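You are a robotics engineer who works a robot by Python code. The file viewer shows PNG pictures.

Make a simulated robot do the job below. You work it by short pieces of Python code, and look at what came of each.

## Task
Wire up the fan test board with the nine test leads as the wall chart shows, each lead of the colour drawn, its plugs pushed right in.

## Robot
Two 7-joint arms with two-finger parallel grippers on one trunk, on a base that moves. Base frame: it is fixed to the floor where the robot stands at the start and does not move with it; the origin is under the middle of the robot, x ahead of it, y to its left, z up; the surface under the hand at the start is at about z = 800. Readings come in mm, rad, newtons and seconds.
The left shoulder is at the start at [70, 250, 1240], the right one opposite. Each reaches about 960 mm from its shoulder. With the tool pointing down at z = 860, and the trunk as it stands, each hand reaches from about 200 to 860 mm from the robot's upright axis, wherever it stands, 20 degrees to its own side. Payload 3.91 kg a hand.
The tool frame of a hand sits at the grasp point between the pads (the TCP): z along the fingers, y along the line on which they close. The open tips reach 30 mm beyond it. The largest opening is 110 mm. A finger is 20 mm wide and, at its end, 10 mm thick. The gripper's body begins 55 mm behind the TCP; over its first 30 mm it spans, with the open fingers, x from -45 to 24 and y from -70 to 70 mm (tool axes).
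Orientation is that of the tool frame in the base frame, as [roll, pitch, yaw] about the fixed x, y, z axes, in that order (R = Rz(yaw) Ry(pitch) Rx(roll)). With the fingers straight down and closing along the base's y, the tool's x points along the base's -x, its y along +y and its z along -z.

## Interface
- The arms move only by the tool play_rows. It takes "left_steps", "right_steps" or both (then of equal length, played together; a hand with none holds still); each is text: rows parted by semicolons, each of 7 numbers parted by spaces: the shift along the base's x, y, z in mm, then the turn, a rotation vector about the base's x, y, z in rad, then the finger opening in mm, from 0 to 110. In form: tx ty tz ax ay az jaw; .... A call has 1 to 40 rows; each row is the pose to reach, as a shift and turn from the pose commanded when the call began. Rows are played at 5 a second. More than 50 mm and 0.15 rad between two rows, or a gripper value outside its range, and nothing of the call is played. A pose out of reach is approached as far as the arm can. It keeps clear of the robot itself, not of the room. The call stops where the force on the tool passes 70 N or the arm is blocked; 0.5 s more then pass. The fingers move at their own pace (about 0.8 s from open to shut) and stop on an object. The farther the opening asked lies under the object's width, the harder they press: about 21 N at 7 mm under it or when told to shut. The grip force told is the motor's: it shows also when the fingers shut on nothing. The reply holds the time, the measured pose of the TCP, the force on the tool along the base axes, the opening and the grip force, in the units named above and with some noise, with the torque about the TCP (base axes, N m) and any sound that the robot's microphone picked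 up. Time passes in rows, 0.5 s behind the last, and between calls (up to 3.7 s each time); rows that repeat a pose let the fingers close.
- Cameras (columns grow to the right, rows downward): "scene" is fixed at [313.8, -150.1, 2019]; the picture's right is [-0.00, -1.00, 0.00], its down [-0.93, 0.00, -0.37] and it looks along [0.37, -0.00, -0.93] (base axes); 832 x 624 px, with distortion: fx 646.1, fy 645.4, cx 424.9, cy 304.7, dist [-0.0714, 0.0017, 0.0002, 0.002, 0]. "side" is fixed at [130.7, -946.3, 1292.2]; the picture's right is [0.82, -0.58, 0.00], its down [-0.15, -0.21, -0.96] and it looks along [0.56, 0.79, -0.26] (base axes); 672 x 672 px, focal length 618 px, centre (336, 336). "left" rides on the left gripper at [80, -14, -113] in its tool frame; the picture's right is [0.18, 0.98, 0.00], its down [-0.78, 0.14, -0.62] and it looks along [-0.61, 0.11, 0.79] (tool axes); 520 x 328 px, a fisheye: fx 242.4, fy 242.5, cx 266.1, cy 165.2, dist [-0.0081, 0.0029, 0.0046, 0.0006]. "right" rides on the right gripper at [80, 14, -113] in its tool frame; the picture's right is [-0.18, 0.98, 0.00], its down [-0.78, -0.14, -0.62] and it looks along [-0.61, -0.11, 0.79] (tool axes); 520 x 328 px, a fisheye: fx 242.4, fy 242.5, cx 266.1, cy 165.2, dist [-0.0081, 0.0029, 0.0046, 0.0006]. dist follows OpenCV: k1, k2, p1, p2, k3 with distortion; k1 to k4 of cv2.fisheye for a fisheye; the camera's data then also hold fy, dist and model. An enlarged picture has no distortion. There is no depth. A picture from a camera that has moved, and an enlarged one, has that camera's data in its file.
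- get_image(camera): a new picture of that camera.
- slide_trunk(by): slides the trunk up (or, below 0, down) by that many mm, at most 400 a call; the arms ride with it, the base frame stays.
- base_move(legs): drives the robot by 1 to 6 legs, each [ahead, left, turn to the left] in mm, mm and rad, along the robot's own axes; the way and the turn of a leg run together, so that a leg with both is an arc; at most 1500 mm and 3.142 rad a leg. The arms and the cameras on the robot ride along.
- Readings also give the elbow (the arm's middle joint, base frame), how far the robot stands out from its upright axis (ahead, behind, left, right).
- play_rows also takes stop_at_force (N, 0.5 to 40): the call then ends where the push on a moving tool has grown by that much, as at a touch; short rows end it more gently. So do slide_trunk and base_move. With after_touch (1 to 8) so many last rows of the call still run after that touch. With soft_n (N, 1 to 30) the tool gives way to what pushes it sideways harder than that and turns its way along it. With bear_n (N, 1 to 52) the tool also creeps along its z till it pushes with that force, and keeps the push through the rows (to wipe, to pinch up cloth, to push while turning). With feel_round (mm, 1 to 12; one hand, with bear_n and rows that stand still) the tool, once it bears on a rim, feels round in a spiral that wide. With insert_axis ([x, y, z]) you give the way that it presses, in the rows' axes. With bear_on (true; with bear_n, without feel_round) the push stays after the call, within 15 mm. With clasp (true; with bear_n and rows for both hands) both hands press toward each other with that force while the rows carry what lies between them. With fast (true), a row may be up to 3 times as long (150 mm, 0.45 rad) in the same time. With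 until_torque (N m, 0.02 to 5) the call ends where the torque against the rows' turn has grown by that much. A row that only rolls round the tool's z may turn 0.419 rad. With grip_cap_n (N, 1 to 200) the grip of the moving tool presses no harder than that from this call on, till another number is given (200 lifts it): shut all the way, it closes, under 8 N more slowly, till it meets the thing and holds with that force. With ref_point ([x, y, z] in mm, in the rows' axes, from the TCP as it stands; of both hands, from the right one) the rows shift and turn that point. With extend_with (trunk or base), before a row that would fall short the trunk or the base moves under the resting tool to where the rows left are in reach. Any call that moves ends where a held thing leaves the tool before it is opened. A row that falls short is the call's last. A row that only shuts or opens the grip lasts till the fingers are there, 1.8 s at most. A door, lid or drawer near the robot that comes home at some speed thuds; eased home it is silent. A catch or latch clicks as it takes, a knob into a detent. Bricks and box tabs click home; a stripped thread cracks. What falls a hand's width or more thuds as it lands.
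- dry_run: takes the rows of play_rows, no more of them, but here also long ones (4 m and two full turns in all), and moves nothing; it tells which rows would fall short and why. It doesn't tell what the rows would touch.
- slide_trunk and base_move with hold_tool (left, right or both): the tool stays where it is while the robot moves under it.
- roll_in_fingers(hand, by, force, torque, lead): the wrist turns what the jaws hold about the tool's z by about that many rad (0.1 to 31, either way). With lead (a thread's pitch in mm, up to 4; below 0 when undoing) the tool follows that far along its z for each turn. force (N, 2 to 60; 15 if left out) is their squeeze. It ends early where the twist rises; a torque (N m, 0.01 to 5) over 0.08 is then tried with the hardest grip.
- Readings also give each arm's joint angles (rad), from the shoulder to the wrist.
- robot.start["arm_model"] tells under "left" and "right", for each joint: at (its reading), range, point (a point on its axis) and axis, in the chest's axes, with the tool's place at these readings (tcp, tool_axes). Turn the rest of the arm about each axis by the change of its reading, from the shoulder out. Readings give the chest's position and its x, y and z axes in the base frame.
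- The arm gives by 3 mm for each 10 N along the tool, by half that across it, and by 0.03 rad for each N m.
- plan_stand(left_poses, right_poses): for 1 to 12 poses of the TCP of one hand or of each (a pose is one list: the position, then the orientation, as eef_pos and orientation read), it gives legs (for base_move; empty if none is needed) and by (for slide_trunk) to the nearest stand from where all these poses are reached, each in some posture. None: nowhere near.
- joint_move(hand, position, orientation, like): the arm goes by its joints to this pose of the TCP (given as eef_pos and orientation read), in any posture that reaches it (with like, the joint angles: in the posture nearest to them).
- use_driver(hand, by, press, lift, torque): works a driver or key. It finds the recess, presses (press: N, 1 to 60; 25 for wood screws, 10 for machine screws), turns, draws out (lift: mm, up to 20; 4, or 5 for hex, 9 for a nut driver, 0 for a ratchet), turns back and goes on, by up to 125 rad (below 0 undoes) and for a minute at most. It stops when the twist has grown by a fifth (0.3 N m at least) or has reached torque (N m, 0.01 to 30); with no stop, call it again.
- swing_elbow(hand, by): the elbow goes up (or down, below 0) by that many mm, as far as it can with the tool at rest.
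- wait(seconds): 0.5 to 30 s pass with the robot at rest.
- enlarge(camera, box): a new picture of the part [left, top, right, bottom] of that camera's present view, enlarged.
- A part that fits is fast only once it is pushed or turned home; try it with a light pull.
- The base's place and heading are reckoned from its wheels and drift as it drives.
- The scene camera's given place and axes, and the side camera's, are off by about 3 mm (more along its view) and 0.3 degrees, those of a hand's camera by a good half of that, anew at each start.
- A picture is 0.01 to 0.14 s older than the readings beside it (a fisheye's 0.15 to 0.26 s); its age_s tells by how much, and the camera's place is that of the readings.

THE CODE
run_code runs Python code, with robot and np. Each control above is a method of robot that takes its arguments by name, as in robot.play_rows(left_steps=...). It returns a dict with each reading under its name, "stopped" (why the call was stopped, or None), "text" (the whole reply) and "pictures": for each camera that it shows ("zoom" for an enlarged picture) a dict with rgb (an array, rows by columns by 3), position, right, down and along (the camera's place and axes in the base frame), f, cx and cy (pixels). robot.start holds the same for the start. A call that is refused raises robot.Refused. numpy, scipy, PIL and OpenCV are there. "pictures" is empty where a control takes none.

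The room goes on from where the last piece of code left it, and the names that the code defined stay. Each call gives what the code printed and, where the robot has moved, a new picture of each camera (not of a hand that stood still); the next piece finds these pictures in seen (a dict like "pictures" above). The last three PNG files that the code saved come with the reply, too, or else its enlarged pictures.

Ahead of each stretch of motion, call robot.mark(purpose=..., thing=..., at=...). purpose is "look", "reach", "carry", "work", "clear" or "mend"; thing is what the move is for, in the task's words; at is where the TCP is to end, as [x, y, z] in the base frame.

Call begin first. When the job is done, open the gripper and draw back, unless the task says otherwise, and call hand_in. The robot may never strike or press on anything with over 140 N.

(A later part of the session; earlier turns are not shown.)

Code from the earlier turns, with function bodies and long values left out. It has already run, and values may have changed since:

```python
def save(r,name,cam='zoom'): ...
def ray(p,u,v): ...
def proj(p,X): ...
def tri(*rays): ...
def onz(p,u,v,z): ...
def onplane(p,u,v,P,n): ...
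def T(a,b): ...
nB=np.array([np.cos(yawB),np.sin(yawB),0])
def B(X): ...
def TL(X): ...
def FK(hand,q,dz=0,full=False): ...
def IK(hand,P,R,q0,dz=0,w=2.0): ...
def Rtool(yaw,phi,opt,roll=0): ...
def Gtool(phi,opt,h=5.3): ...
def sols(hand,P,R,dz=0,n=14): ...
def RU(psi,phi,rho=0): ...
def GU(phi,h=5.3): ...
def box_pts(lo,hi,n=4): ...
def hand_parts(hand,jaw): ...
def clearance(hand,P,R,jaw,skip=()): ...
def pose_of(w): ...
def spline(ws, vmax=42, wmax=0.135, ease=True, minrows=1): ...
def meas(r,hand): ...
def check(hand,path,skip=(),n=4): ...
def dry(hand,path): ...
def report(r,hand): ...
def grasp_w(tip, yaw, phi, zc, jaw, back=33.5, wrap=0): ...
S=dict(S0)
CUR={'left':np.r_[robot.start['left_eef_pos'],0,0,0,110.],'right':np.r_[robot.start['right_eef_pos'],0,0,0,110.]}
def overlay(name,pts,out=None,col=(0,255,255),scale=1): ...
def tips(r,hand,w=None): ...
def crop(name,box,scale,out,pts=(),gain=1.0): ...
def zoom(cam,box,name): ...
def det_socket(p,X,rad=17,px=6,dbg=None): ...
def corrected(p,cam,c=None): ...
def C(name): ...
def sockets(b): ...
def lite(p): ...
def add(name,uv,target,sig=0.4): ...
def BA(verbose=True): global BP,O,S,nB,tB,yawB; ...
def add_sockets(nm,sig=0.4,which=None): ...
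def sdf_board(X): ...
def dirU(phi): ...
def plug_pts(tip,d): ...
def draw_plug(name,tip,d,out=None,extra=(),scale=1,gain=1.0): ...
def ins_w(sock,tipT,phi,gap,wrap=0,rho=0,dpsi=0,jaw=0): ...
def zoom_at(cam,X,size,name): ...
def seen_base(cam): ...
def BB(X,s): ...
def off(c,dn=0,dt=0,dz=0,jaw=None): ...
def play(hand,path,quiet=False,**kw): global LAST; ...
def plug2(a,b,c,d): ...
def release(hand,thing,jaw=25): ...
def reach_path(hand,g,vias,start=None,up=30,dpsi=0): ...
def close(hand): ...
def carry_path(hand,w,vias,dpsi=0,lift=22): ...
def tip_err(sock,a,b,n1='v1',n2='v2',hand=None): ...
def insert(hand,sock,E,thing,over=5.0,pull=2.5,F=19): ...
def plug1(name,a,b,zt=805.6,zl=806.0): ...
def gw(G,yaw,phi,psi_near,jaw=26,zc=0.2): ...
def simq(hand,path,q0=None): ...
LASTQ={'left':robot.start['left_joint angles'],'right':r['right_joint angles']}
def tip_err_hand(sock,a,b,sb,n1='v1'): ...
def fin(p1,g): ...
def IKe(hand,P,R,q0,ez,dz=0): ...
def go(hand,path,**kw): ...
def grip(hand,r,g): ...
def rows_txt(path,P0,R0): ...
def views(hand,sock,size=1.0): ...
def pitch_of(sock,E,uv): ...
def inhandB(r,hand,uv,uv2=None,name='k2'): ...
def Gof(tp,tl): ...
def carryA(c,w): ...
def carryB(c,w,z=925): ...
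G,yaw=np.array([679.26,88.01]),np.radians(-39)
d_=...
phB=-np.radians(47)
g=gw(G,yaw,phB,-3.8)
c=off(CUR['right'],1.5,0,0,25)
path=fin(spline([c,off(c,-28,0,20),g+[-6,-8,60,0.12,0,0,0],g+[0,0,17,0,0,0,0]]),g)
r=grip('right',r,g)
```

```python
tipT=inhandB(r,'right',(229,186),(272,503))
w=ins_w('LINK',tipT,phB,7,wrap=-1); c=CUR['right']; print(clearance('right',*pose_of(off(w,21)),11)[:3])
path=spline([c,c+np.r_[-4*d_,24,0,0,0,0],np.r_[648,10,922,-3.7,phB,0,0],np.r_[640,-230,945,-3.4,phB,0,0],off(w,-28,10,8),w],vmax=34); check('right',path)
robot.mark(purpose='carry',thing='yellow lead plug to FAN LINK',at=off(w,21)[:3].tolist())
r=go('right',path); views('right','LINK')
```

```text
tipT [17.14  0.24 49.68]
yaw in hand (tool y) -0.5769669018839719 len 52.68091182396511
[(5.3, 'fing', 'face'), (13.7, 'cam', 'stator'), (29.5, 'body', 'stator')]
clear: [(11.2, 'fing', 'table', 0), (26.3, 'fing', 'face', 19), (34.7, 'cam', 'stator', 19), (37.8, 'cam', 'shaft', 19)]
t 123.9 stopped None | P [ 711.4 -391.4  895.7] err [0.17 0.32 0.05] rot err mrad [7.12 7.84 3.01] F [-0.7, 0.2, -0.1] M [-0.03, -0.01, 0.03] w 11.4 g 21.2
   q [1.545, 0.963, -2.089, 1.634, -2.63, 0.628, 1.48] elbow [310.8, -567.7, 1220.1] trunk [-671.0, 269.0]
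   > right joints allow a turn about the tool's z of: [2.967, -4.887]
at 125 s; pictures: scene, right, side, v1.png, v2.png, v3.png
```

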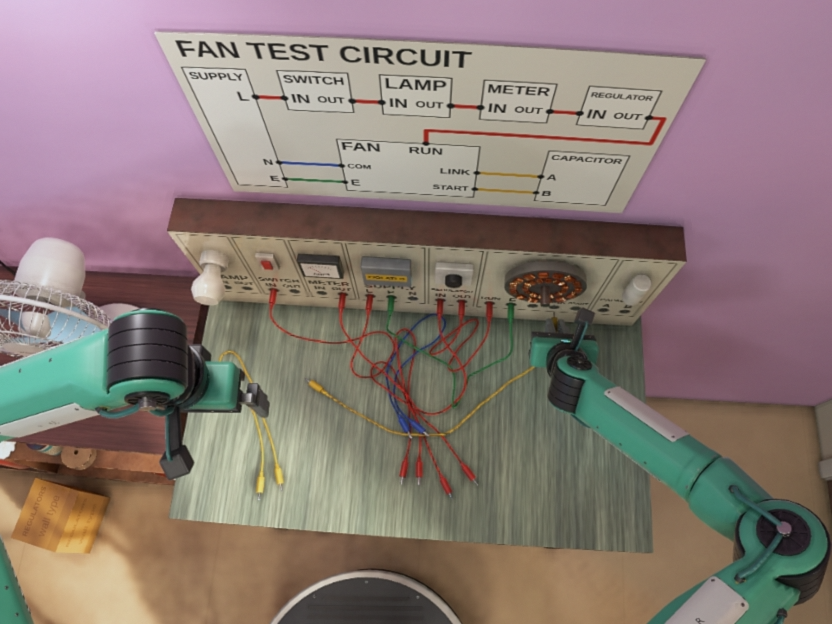

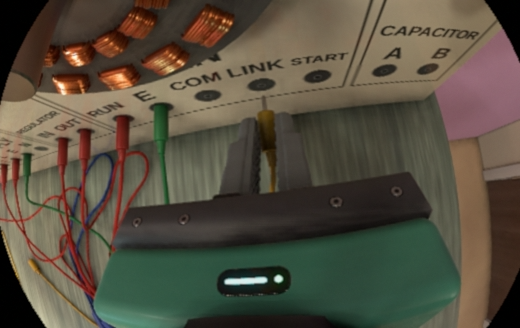

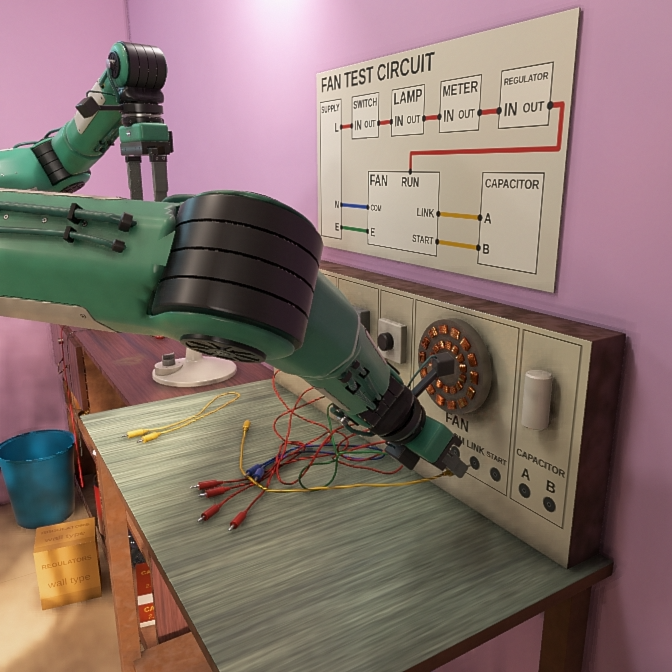

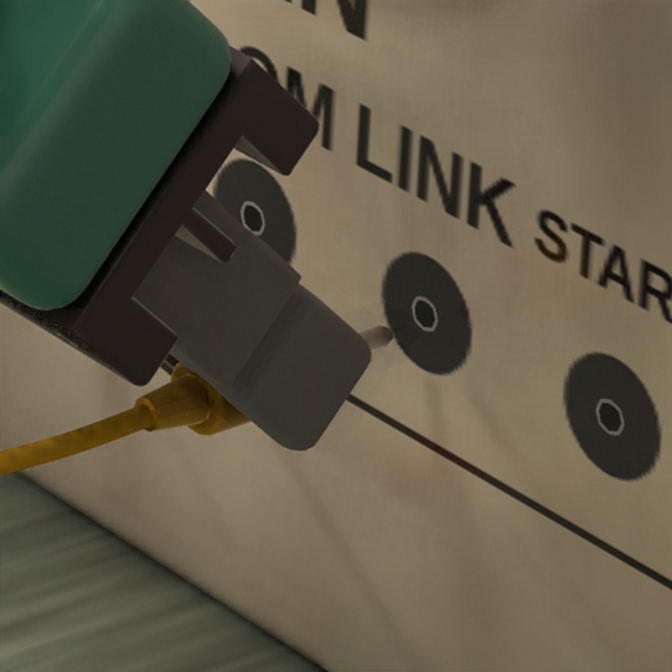

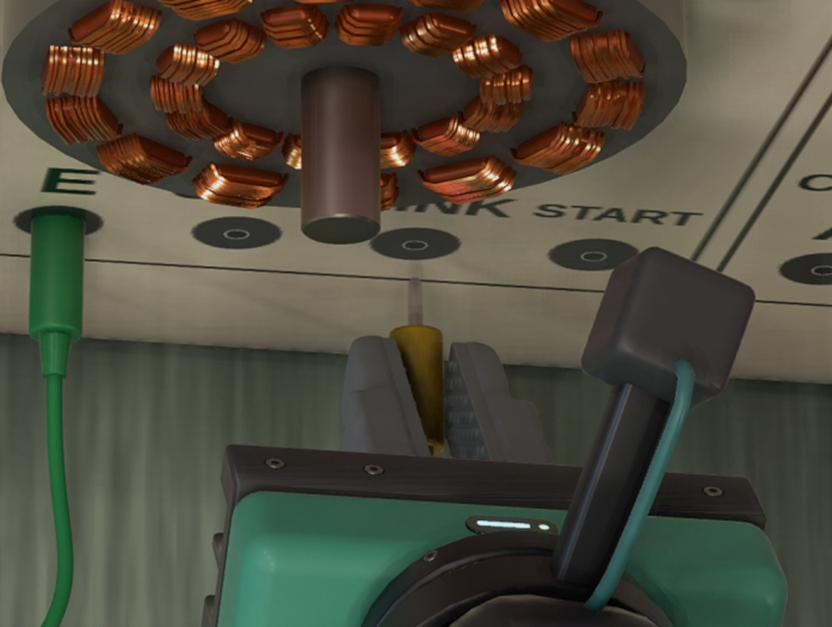

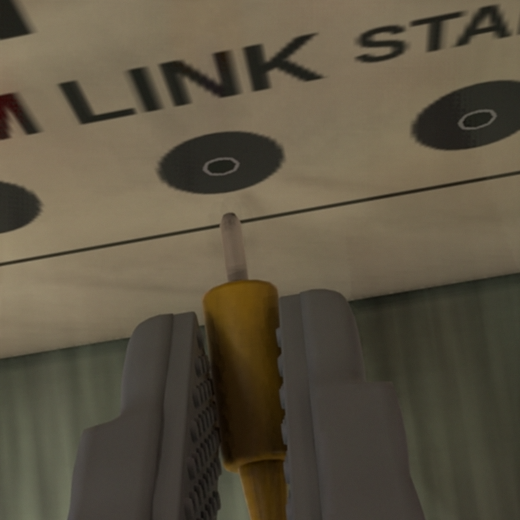

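```python
E1=tip_err('LINK',(393,333),(415,277),hand='right'); E2=tip_err_hand('LINK',(393,333),(229,212),(221,166)); E=(E1+E2)/2; pitch_of('LINK',E,(143,415))
if np.abs(E[1:]).max()<3 and np.abs(E1-E2)[1:].max()<1.3: r=insert('right','LINK',E,'push yellow plug into FAN LINK'); LASTQ['right']=r['right_joint angles']
zoom('scene',[290,305,540,505],'w')
```

```text
tip vs socket (n,t,z) [-7.71 -0.39 -1.35] res 0.23
 tip in commanded tool [15.67  0.63 50.08] assumed [17.14  0.24 49.68]
by hand cam [-7.3  -0.22 -1.45] res 0.03 du [ 3.57 -5.32]
len 52.7 pitch deg -0.2
t 127.8 stopped None | P [ 733.7 -393.6  896.7] err [ 3.49 -0.93 -0.36] rot err mrad [5.75 7.93 1.55] F [4.1, -0.3, -1.6] M [-0.01, -0.04, -0.02] w 11.4 g 21.1
   q [1.58, 0.92, -2.124, 1.571, -2.576, 0.595, 1.461] elbow [326.2, -556.7, 1225.2] trunk [-671.0, 269.0]
   > right joints allow a turn about the tool's z of: [2.967, -4.887]
   > heard: snap
advance 22.544103052631282 home 21.503954129719105
at 128 s; pictures: scene, right, side, v1.png, v2.png, w.png
```

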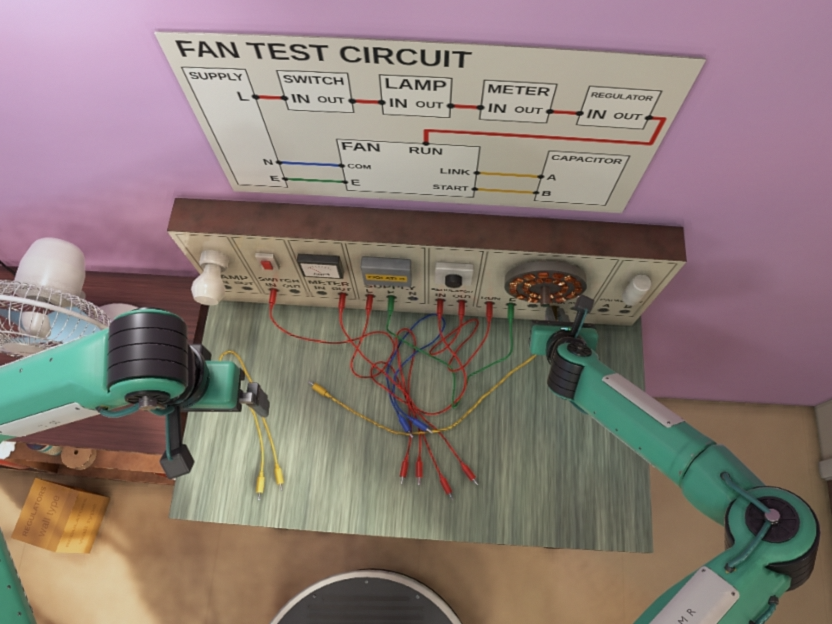

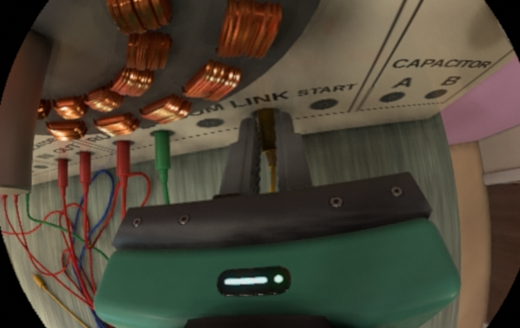

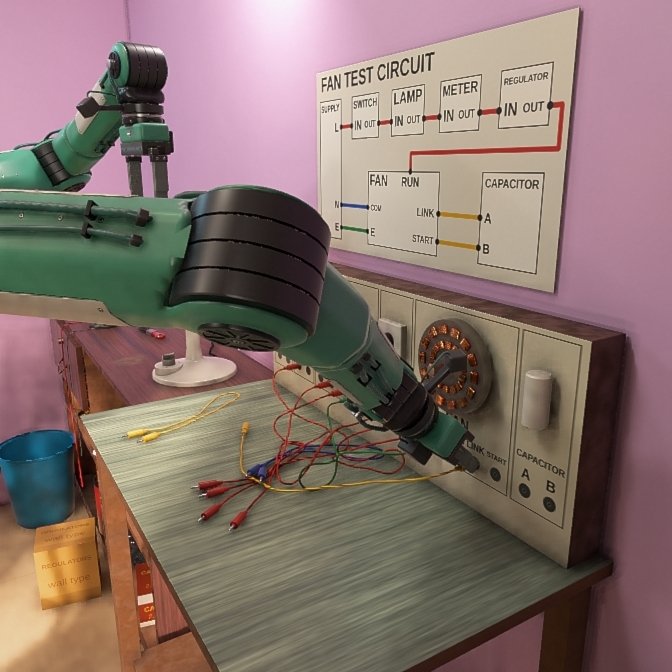

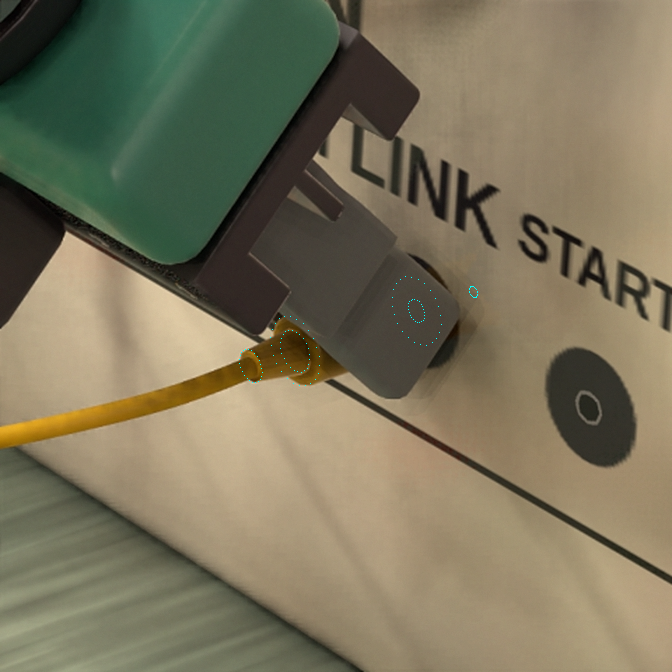

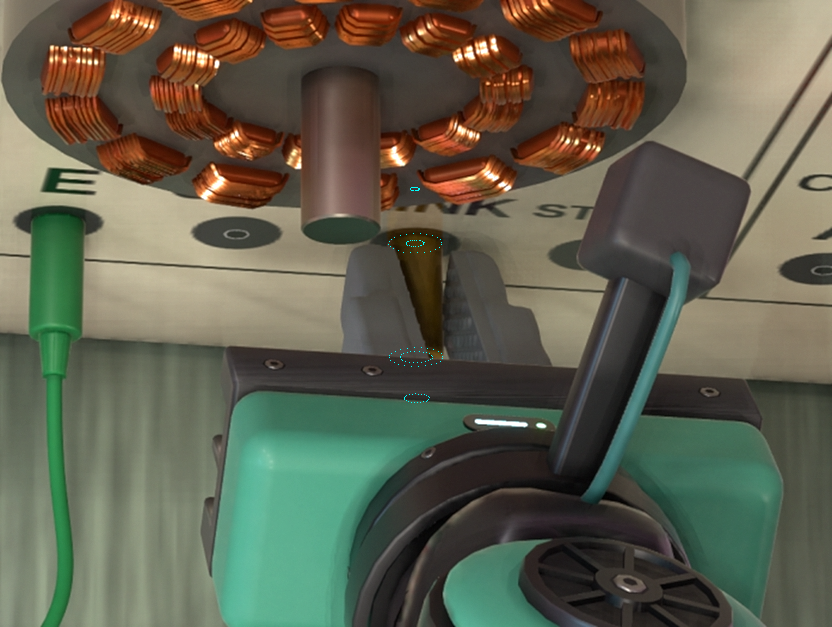

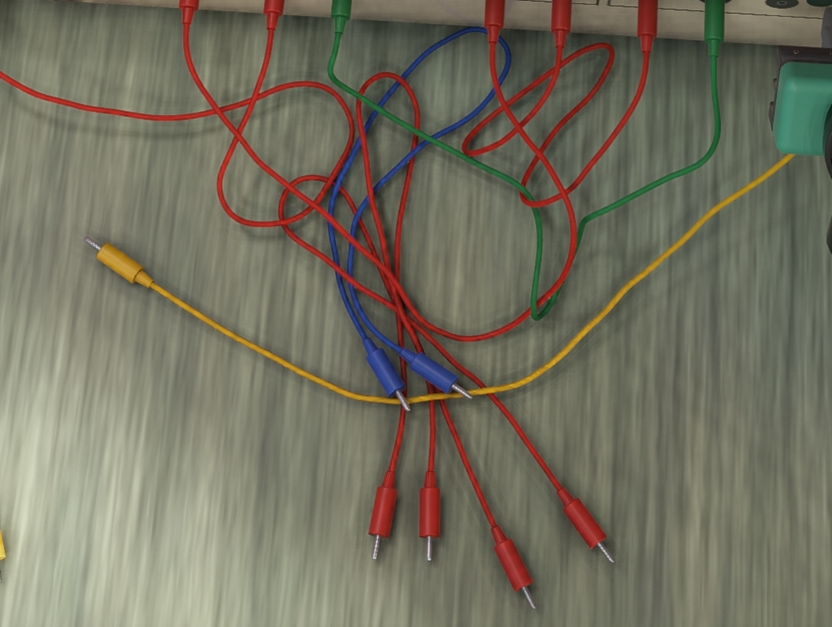

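```python
zoom('scene',[365,380,475,462],'w1'); zoom('side',[215,435,305,525],'w2'); zoom('scene',[345,310,495,422],'w3')
```

```text
at 128 s; pictures: w1.png, w2.png, w3.png
```

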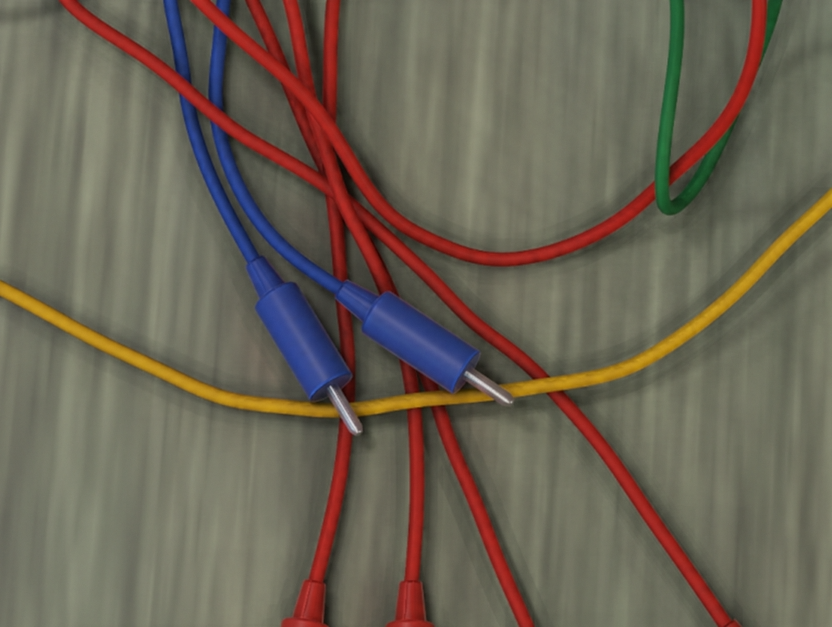

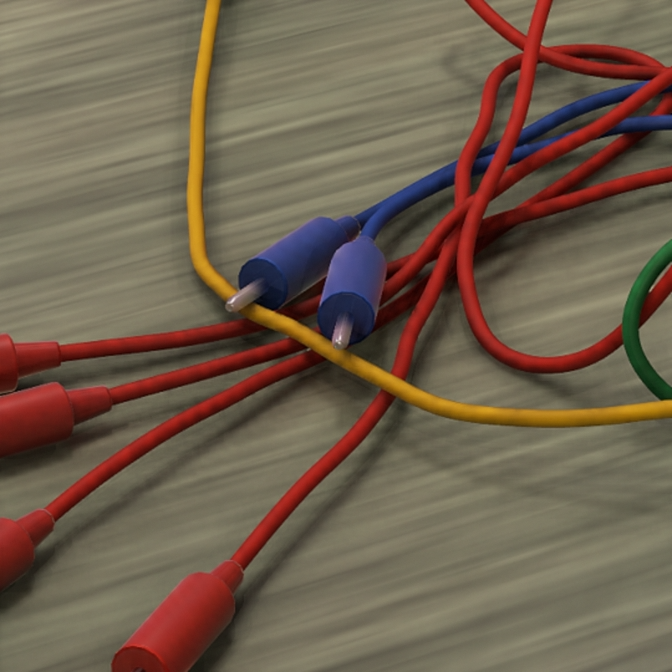

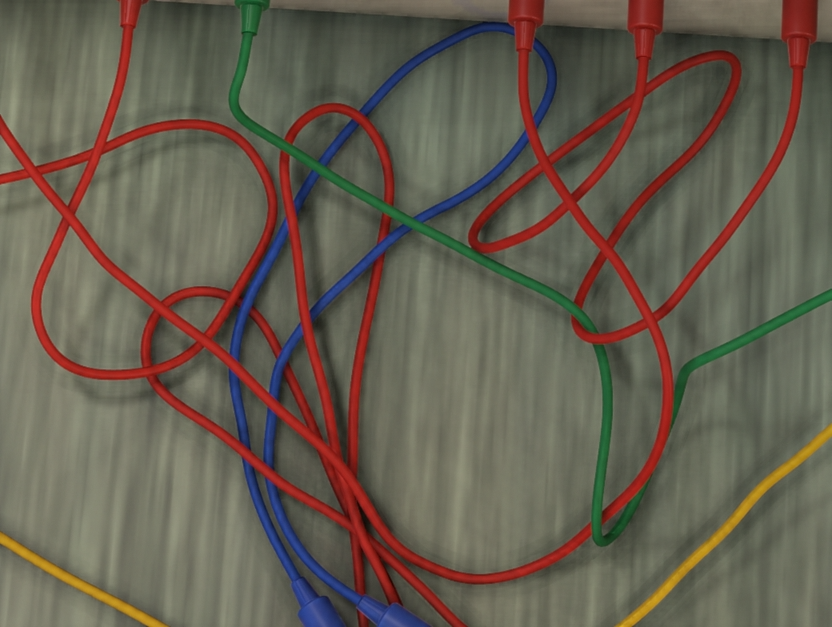

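```python
zoom('scene',[280,360,360,420],'u1'); zoom('side',[210,395,290,475],'u2')
for nm,(a,b) in {'b1 tip':((360,433),(229,308)),'b1 tail':((257,260),(357,226)),'b2 tip':((513,403),(340,347)),'b2 tail':((341,291),(367,236))}.items():
    print(nm,tri(ray(C('w1'),*a),ray(C('w2'),*b)))
pts=[onz(C('w'),u,v,z) for u,v,z in [(151,285,806),(250,345,803),(350,395,805),(400,401,807),(470,394,808),(530,378,808),(580,335,806),(630,283,812),(715,210,835),(790,157,862)]]
pts.append(S['LINK']-38*nB); print(np.array(pts)); print(np.linalg.norm(np.diff(pts,axis=0),axis=1).sum())
```

```text
b1 tip (array([ 530.76, -126.59,  809.65]), [0.2433220826126012, 0.2433220826126809])
b1 tail (array([ 575.54, -100.54,  804.66]), [0.4208517781873736, 0.4208517781873865])
b2 tip (array([ 537.33, -164.39,  814.9 ]), [0.07745726043980901, 0.07745726043981792])
b2 tail (array([ 566.14, -122.08,  813.92]), [0.8117043404376497, 0.8117043404376767])
[[ 608.52   33.04  806.  ]
 [ 571.93  -29.    803.  ]
 [ 541.1   -90.7   805.  ]
 [ 537.12 -120.97  807.  ]
 [ 541.14 -163.12  808.  ]
 [ 550.8  -199.4   808.  ]
 [ 577.45 -230.37  806.  ]
 [ 608.32 -261.4   812.  ]
 [ 648.05 -312.62  835.  ]
 [ 673.37 -355.67  862.  ]
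 [ 728.2  -393.09  874.31]]
529.7398454148066
at 128 s; pictures: u1.png, u2.png
```

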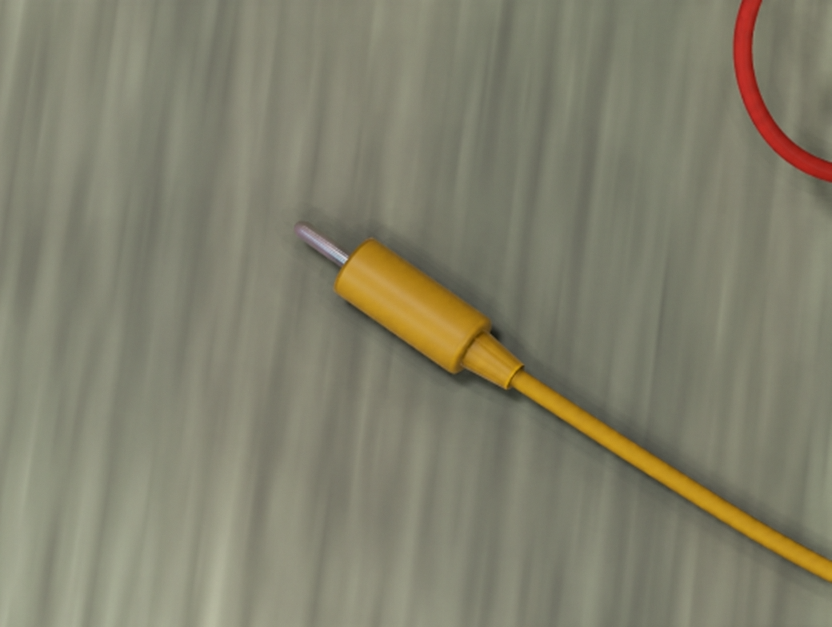

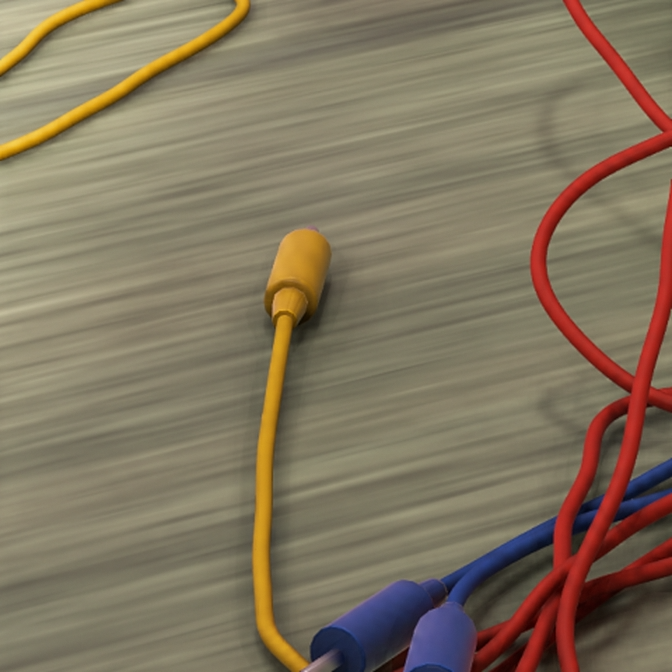

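```python
G,yaw=plug1('u1',(296,225),(517,378),805.4,805.8)
phB=-np.radians(46)
g=gw(G,yaw,phB,-2.2); print(g)
c=off(CUR['right'],1.5,0,0,25)
path=fin(spline([c,off(c,-32,0,24),np.r_[630,-220,945,-2.8,-0.55,0,26],g+[-2,-25,62,-0.08,0.08,0,0],g+[0,0,17,0,0,0,0]]),g); print(len(path)); check('right',path[1:],n=4)
tipT=GU(phB,5.3)+34*dirU(phB)
w=ins_w('A',tipT,phB,7,wrap=-1); print(clearance('right',*pose_of(off(w,21)),11)[:4])
def arcY(g,w): return spline([g,g+[-4,-2,22,0,0,0,0],np.r_[515,8,856,g[3],-0.70,0,0],np.r_[420,-26,900,g[3],-0.55,0,0],np.r_[440,-58,1000,g[3]-0.05,-0.55,0,0],np.r_[520,-190,1120,-2.5,-0.6,0,0],np.r_[615,-410,1050,-2.95,-0.7,0,0],off(w,-34,0,22),w],vmax=38)
p2=arcY(g,w); check('right',p2); print(len(p2))
tailT=tipT-52*dirU(phB)
print([int(np.linalg.norm(pose_of(x)[0]+pose_of(x)[1]@tailT-(S['LINK']-38*nB))) for x in p2])
print(simq('right',np.vstack([path,p2]))[::3])
d=dry('right',np.vstack([path,p2,off(w,10),off(w,26)]))
```

```text
tip [638.24  75.98 805.4 ] tail [608.93  32.89 805.8 ] len 52.1 yaw 55.8 G [619.37  48.23 805.66]
[611.14  36.13 828.23  -2.17  -0.8    0.    26.  ]
18
clear: [(0.2, 'fing', 'table', 16), (20.6, 'fing', 'plug LINK', 0), (33.2, 'fing', 'stator', 0), (39.8, 'fing', 'face', 0)]
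[(5.7, 'cam', 'cap'), (6.1, 'fing', 'face'), (35.2, 'body', 'cap'), (36.8, 'body', 'stator')]
clear: [(13.1, 'fing', 'table', 0), (26.7, 'cam', 'cap', 28), (27.1, 'fing', 'face', 28), (51.5, 'body', 'cap', 28)]
29
[446, 444, 446, 452, 460, 470, 478, 469, 461, 454, 442, 429, 416, 401, 383, 358, 330, 303, 276, 251, 227, 205, 181, 157, 137, 122, 108, 99, 96]
[[ 1.57  0.93 -2.12  1.59 -2.61  0.61  1.48  0.03]
 [ 1.72  0.95 -2.19  1.83 -2.37  0.69  1.28  0.12]
 [ 1.77  0.77 -2.21  1.88 -2.13  0.7   1.07  0.03]
 [ 1.69  0.57 -2.15  1.85 -2.23  0.62  1.05  0.03]
 [ 1.51  0.39 -2.09  1.7  -2.42  0.45  0.99  0.06]
 [ 1.38  0.37 -2.04  1.59 -2.56  0.37  0.98  0.02]
 [ 1.39  0.38 -2.04  1.61 -2.55  0.37  0.98  0.02]
 [ 1.4   0.48 -2.05  1.91 -2.6   0.6   1.04  0.06]
 [ 1.49  0.54 -2.09  2.21 -2.52  0.85  1.1   0.04]
 [ 1.75  0.66 -2.04  2.33 -2.21  0.85  1.    0.08]
 [ 1.96  0.85 -2.    2.33 -1.9   0.86  0.81  0.08]
 [ 2.04  1.05 -2.01  2.24 -1.77  0.91  0.67  0.03]
 [ 2.02  1.21 -2.06  2.13 -1.83  0.87  0.6   0.02]
 [ 1.95  1.29 -2.1   1.98 -1.94  0.77  0.63  0.04]
 [ 1.74  1.25 -2.11  1.81 -2.29  0.6   0.99  0.17]
 [ 1.52  1.1  -2.06  1.56 -2.49  0.48  1.23  0.04]]
dry: every row is in reach
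at 128 s; pictures: scene, side
```

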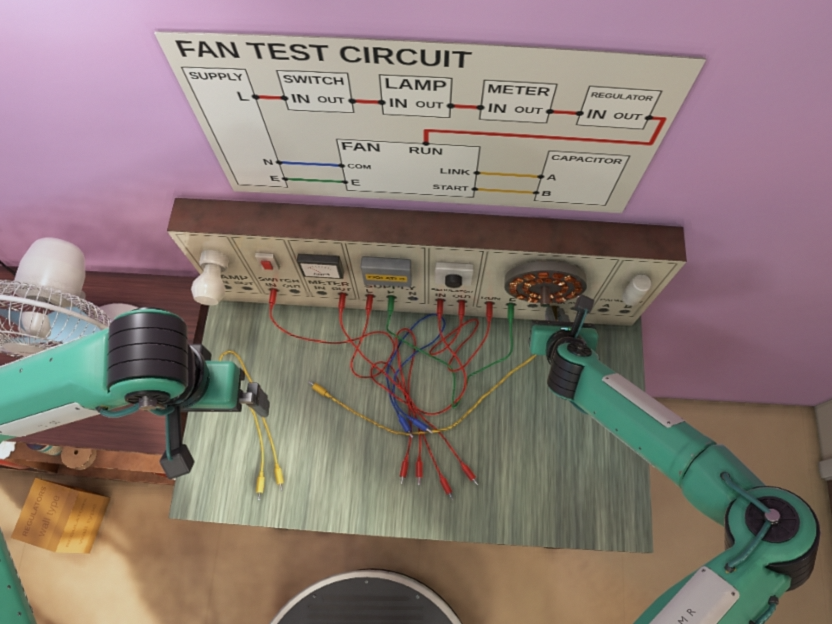

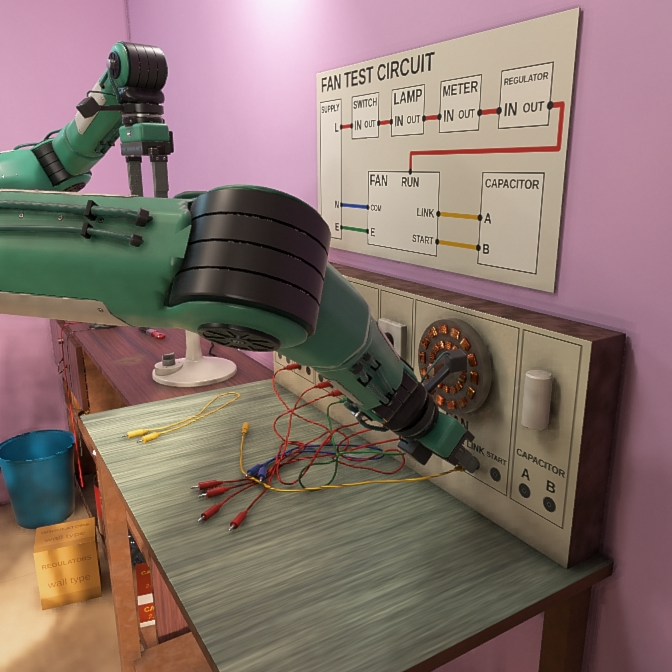

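```python
for phd in (48,47,46):
    phB=-np.radians(phd); g=gw(G,yaw,phB,-2.2)
    path=fin(spline([c,off(c,-32,0,24),np.r_[630,-220,945,-2.8,-0.55,0,26],g+[-2,-25,62,-0.08,0.08,0,0],g+[0,0,17,0,0,0,0]]),g)
    tipT=GU(phB,5.3)+34*dirU(phB); w=ins_w('A',tipT,phB,7,wrap=-1); print(phd,clearance('right',*pose_of(off(w,21)),11)[:2])
    d=dry('right',np.vstack([path,arcY(g,w),off(w,10),off(w,26)]))
    if 'every row' in d['text']: break
release('right','yellow lead plug in FAN LINK')
robot.mark(purpose='reach',thing='first yellow lead, second plug',at=g[:3].tolist())
r=go('right',path); r=grip('right',r,g)
```

```text
48 [(6.6, 'fing', 'face'), (11.9, 'cam', 'cap')]
dry: every row is in reach
t 132.9 stopped None | P [611.5  35.4 828.6] err [0.91 0.07 0.89] rot err mrad [-6.69  7.5  -1.82] F [0.5, -0.7, -0.6] M [-0.02, 0.03, 0.0] w 25.1 g 0.1
   q [1.3, 0.422, -1.936, 1.625, -2.555, 0.41, 0.88] elbow [428.8, -396.3, 1122.4] trunk [-667.0, 273.0]
   > right joints allow a turn about the tool's z of: [3.665, -4.363]
t 134.1 stopped None | P [611.6  35.6 828.7] err [1.01 0.27 0.99] rot err mrad [-5.93  8.61 -0.34] F [-0.1, 0.6, -0.1] M [-0.01, -0.03, 0.02] w 11.3 g 20.8
   q [1.302, 0.421, -1.937, 1.625, -2.553, 0.408, 0.88] elbow [427.7, -395.7, 1127.2] trunk [-667.0, 273.0]
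   > right joints allow a turn about the tool's z of: [3.665, -4.363]
at 134 s; pictures: scene, right, side, k2.png
```

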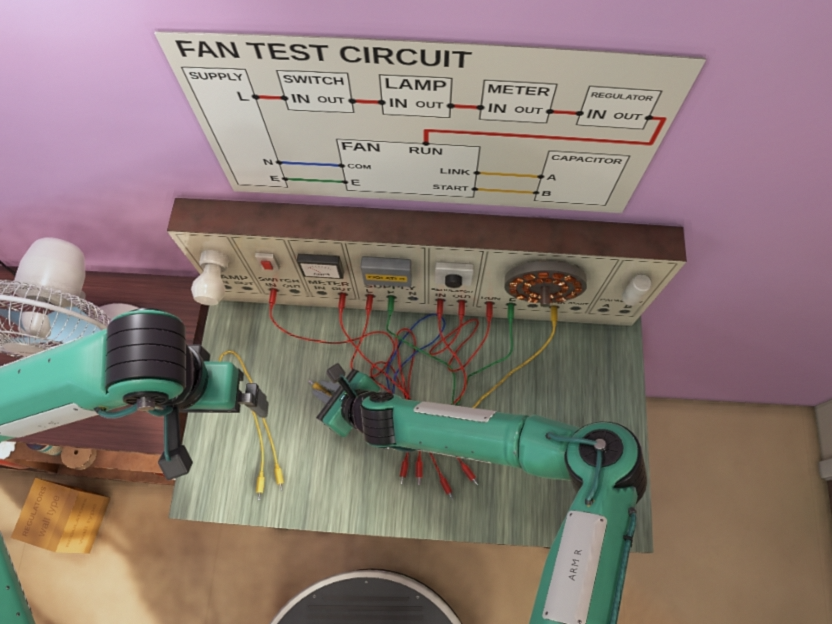

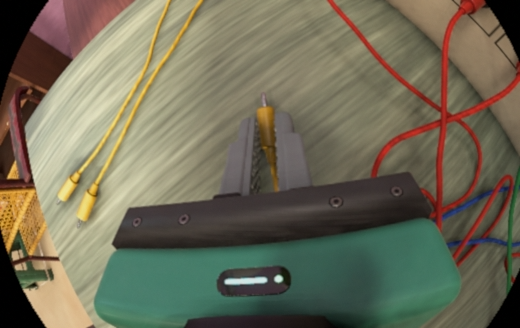

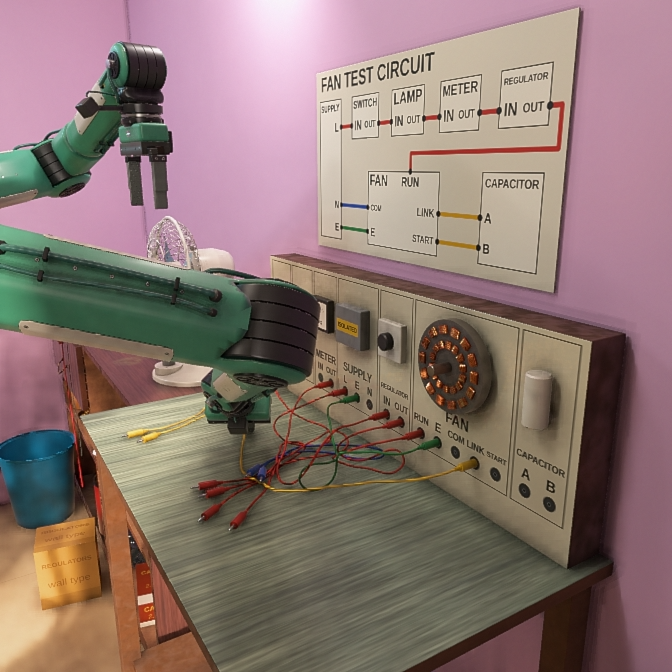

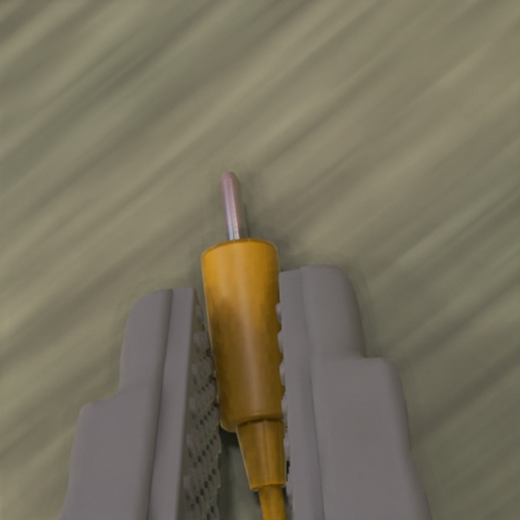

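```python
tipT=inhandB(r,'right',(228,171),(269,487))
c=CUR['right']; w=ins_w('A',tipT,phB,7,wrap=-1)
path=spline([c,c+[-4,-2,20,0,0,0,0],np.r_[510,8,852,c[3],-0.72,0,0],np.r_[410,-26,880,c[3],-0.6,0,0],np.r_[405,-38,925,c[3],-0.55,0,0]],vmax=30)
print([int(np.linalg.norm(pose_of(x)[0]+pose_of(x)[1]@tailT-(S['LINK']-38*nB))) for x in path])
robot.mark(purpose='carry',thing='yellow lead plug to CAPACITOR A, its cable drawn out from under the blue plugs',at=off(w,21)[:3].tolist())
r=go('right',path)
zoom('side',[170,410,330,570],'w2')
```

```text
tipT [17.28  0.49 52.97]
yaw in hand (tool y) -0.18499118358432762 len 52.96481106123179
[446, 444, 446, 449, 454, 460, 468, 477, 484, 481, 479, 479]
t 136.9 stopped None | P [404.3 -39.6 925. ] err [-0.7 -1.6  0. ] rot err mrad [-5.49  4.37 -4.17] F [0.7, 0.6, -0.3] M [0.01, 0.01, -0.01] w 11.3 g 21.1
   q [1.475, 0.632, -1.967, 2.347, -2.428, 0.97, 1.014] elbow [401.7, -471.2, 1192.7] trunk [-667.0, 273.0]
   > right joints allow a turn about the tool's z of: [3.316, -4.887]
at 137 s; pictures: scene, right, side, w2.png
```

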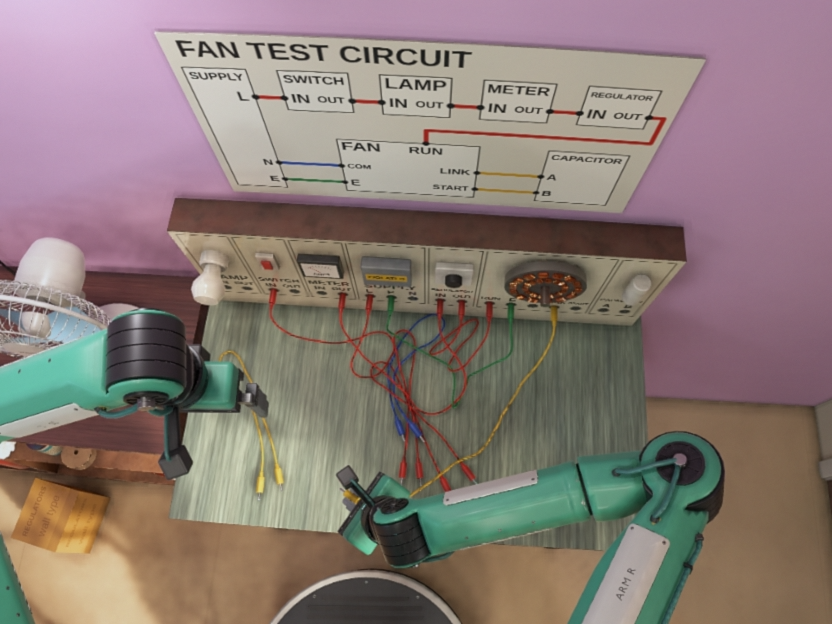

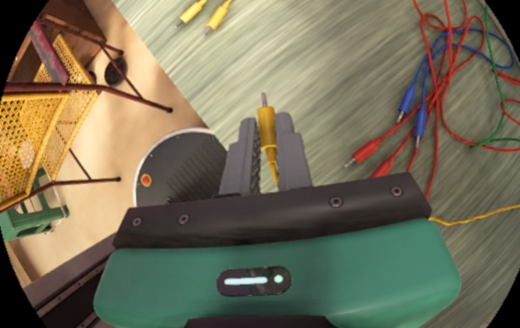

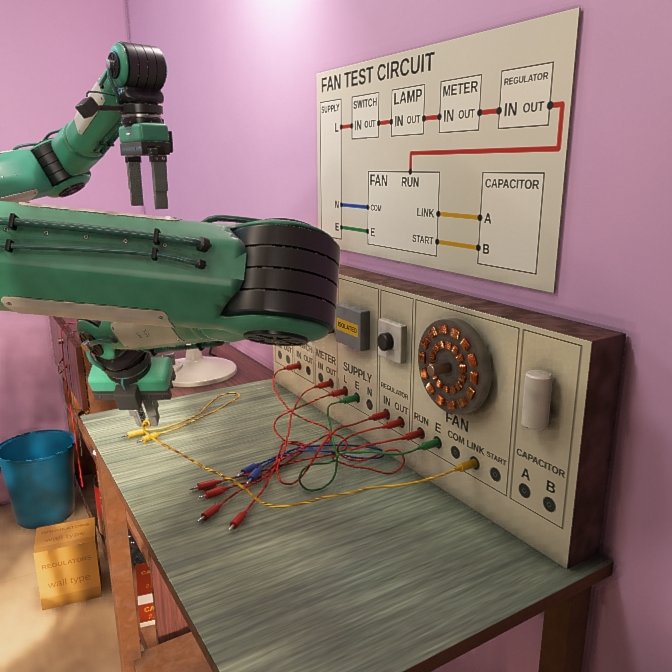

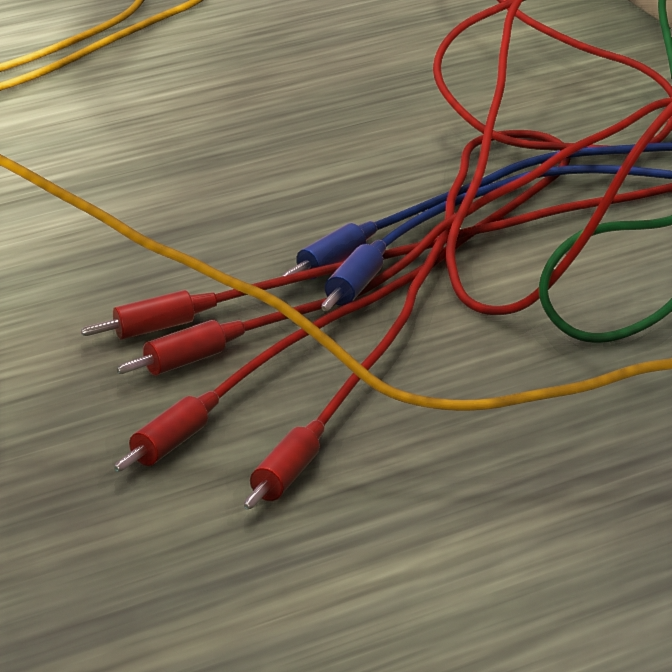

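```python
c=CUR['right']
path=spline([c,np.r_[430,-75,1035,c[3]-0.08,-0.55,0,0],np.r_[500,-215,1130,-2.5,-0.6,0,0],np.r_[605,-425,1040,-2.95,-0.72,0,0],off(w,-36,0,20),w],vmax=38); check('right',path)
print([int(np.linalg.norm(pose_of(x)[0]+pose_of(x)[1]@tailT-(S['LINK']-38*nB))) for x in path])
robot.mark(purpose='carry',thing='yellow lead plug to CAPACITOR A',at=off(w,21)[:3].tolist())
r=go('right',path); views('right','A')
```

```text
clear: [(28.9, 'fing', 'face', 21), (34.3, 'cam', 'cap', 21), (55.7, 'body', 'cap', 21), (59.0, 'body', 'stator', 21)]
[477, 474, 467, 458, 445, 431, 415, 398, 376, 349, 322, 294, 267, 242, 217, 191, 165, 142, 125, 109, 99, 95]
t 142.4 stopped None | P [ 702.8 -484.4  897.7] err [0.64 0.42 0.79] rot err mrad [-1.24  7.85  2.1 ] F [-0.4, -0.9, 1.2] M [-0.03, 0.02, 0.0] w 11.3 g 20.9
   q [1.436, 1.127, -1.925, 1.566, -2.519, 0.506, 1.192] elbow [255.6, -604.0, 1200.2] trunk [-667.0, 273.0]
   > right joints allow a turn about the tool's z of: [3.316, -4.712]
at 142 s; pictures: scene, right, side, v1.png, v2.png, v3.png
```

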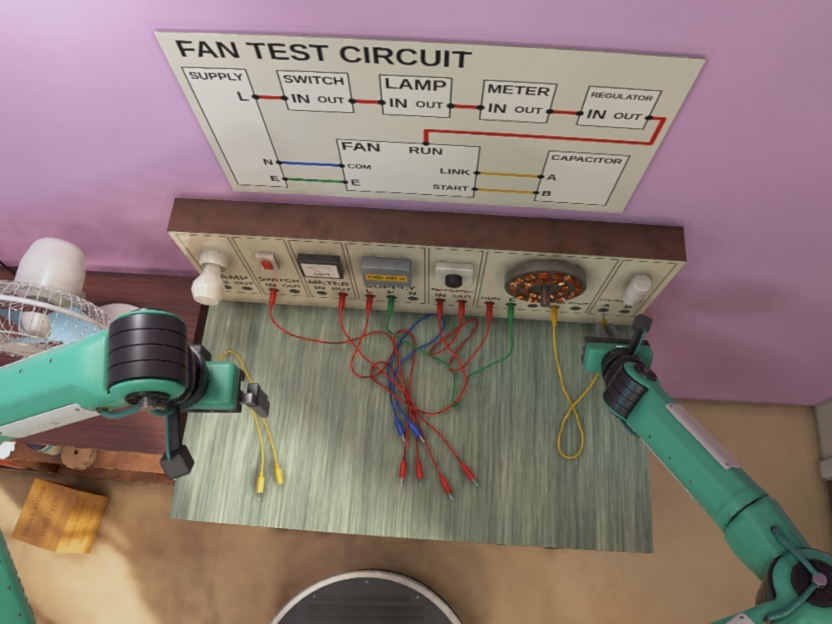

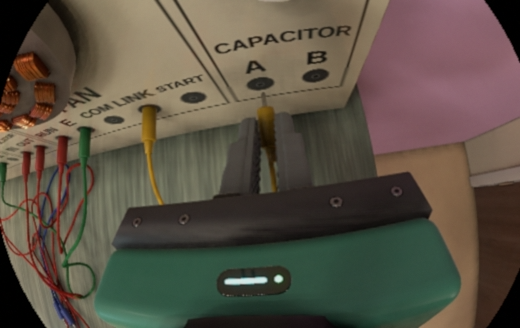

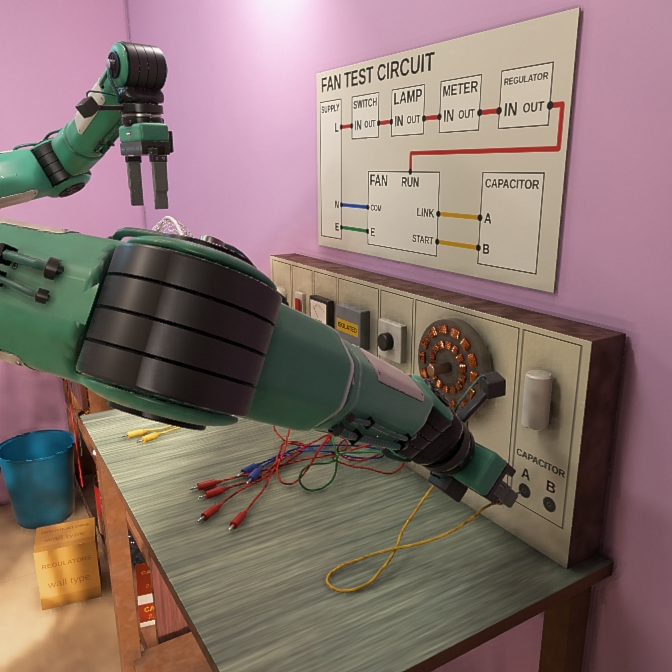

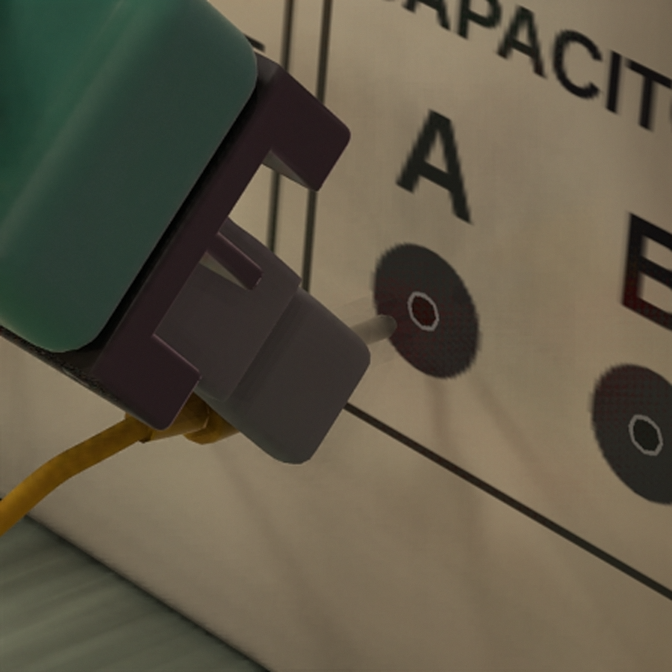

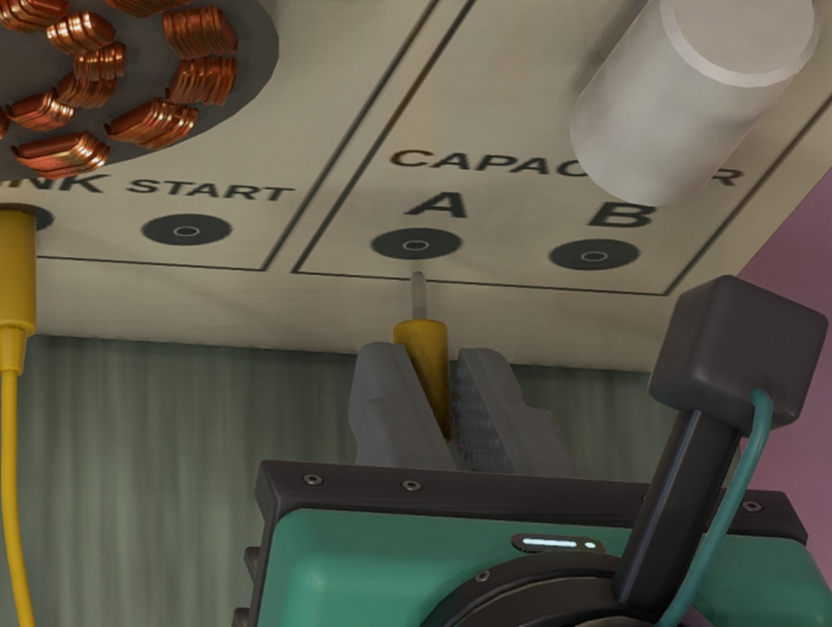

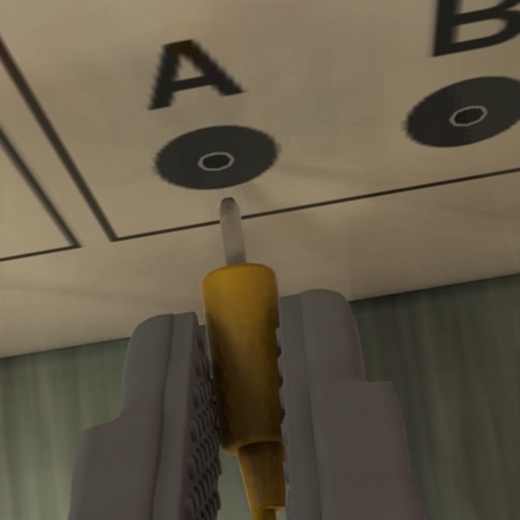

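```python
E1=tip_err('A',(396,323),(417,271),hand='right'); E2=tip_err_hand('A',(396,323),(228,197),(216.5,161)); E=(E1+E2)/2
if np.abs(E[1:]).max()<3 and np.abs(E1-E2)[1:].max()<1.3: r=insert('right','A',E,'push yellow plug into CAPACITOR A'); LASTQ['right']=r['right_joint angles']
zoom('scene',[365,395,475,477],'w1')
```

```text
tip vs socket (n,t,z) [-6.7  -0.4  -0.02] res 0.29
 tip in commanded tool [17.47  0.89 53.21] assumed [17.28  0.49 52.97]
by hand cam [-7.01 -1.12  0.56] res 0.11 du [11.52 -1.72]
t 145.6 stopped None | P [ 724.  -486.   897.4] err [ 3.47 -0.73  0.76] rot err mrad [-4.71  6.07 -2.6 ] F [5.2, -2.9, -0.9] M [-0.03, -0.03, -0.03] w 11.3 g 21.4
   q [1.449, 1.08, -1.941, 1.497, -2.482, 0.483, 1.175] elbow [269.5, -593.4, 1200.2] trunk [-667.0, 273.0]
   > right joints allow a turn about the tool's z of: [3.316, -4.712]
   > heard: snap
advance 21.867158963597817 home 20.85557260498945
at 146 s; pictures: scene, right, side, v1.png, v2.png, w1.png
```

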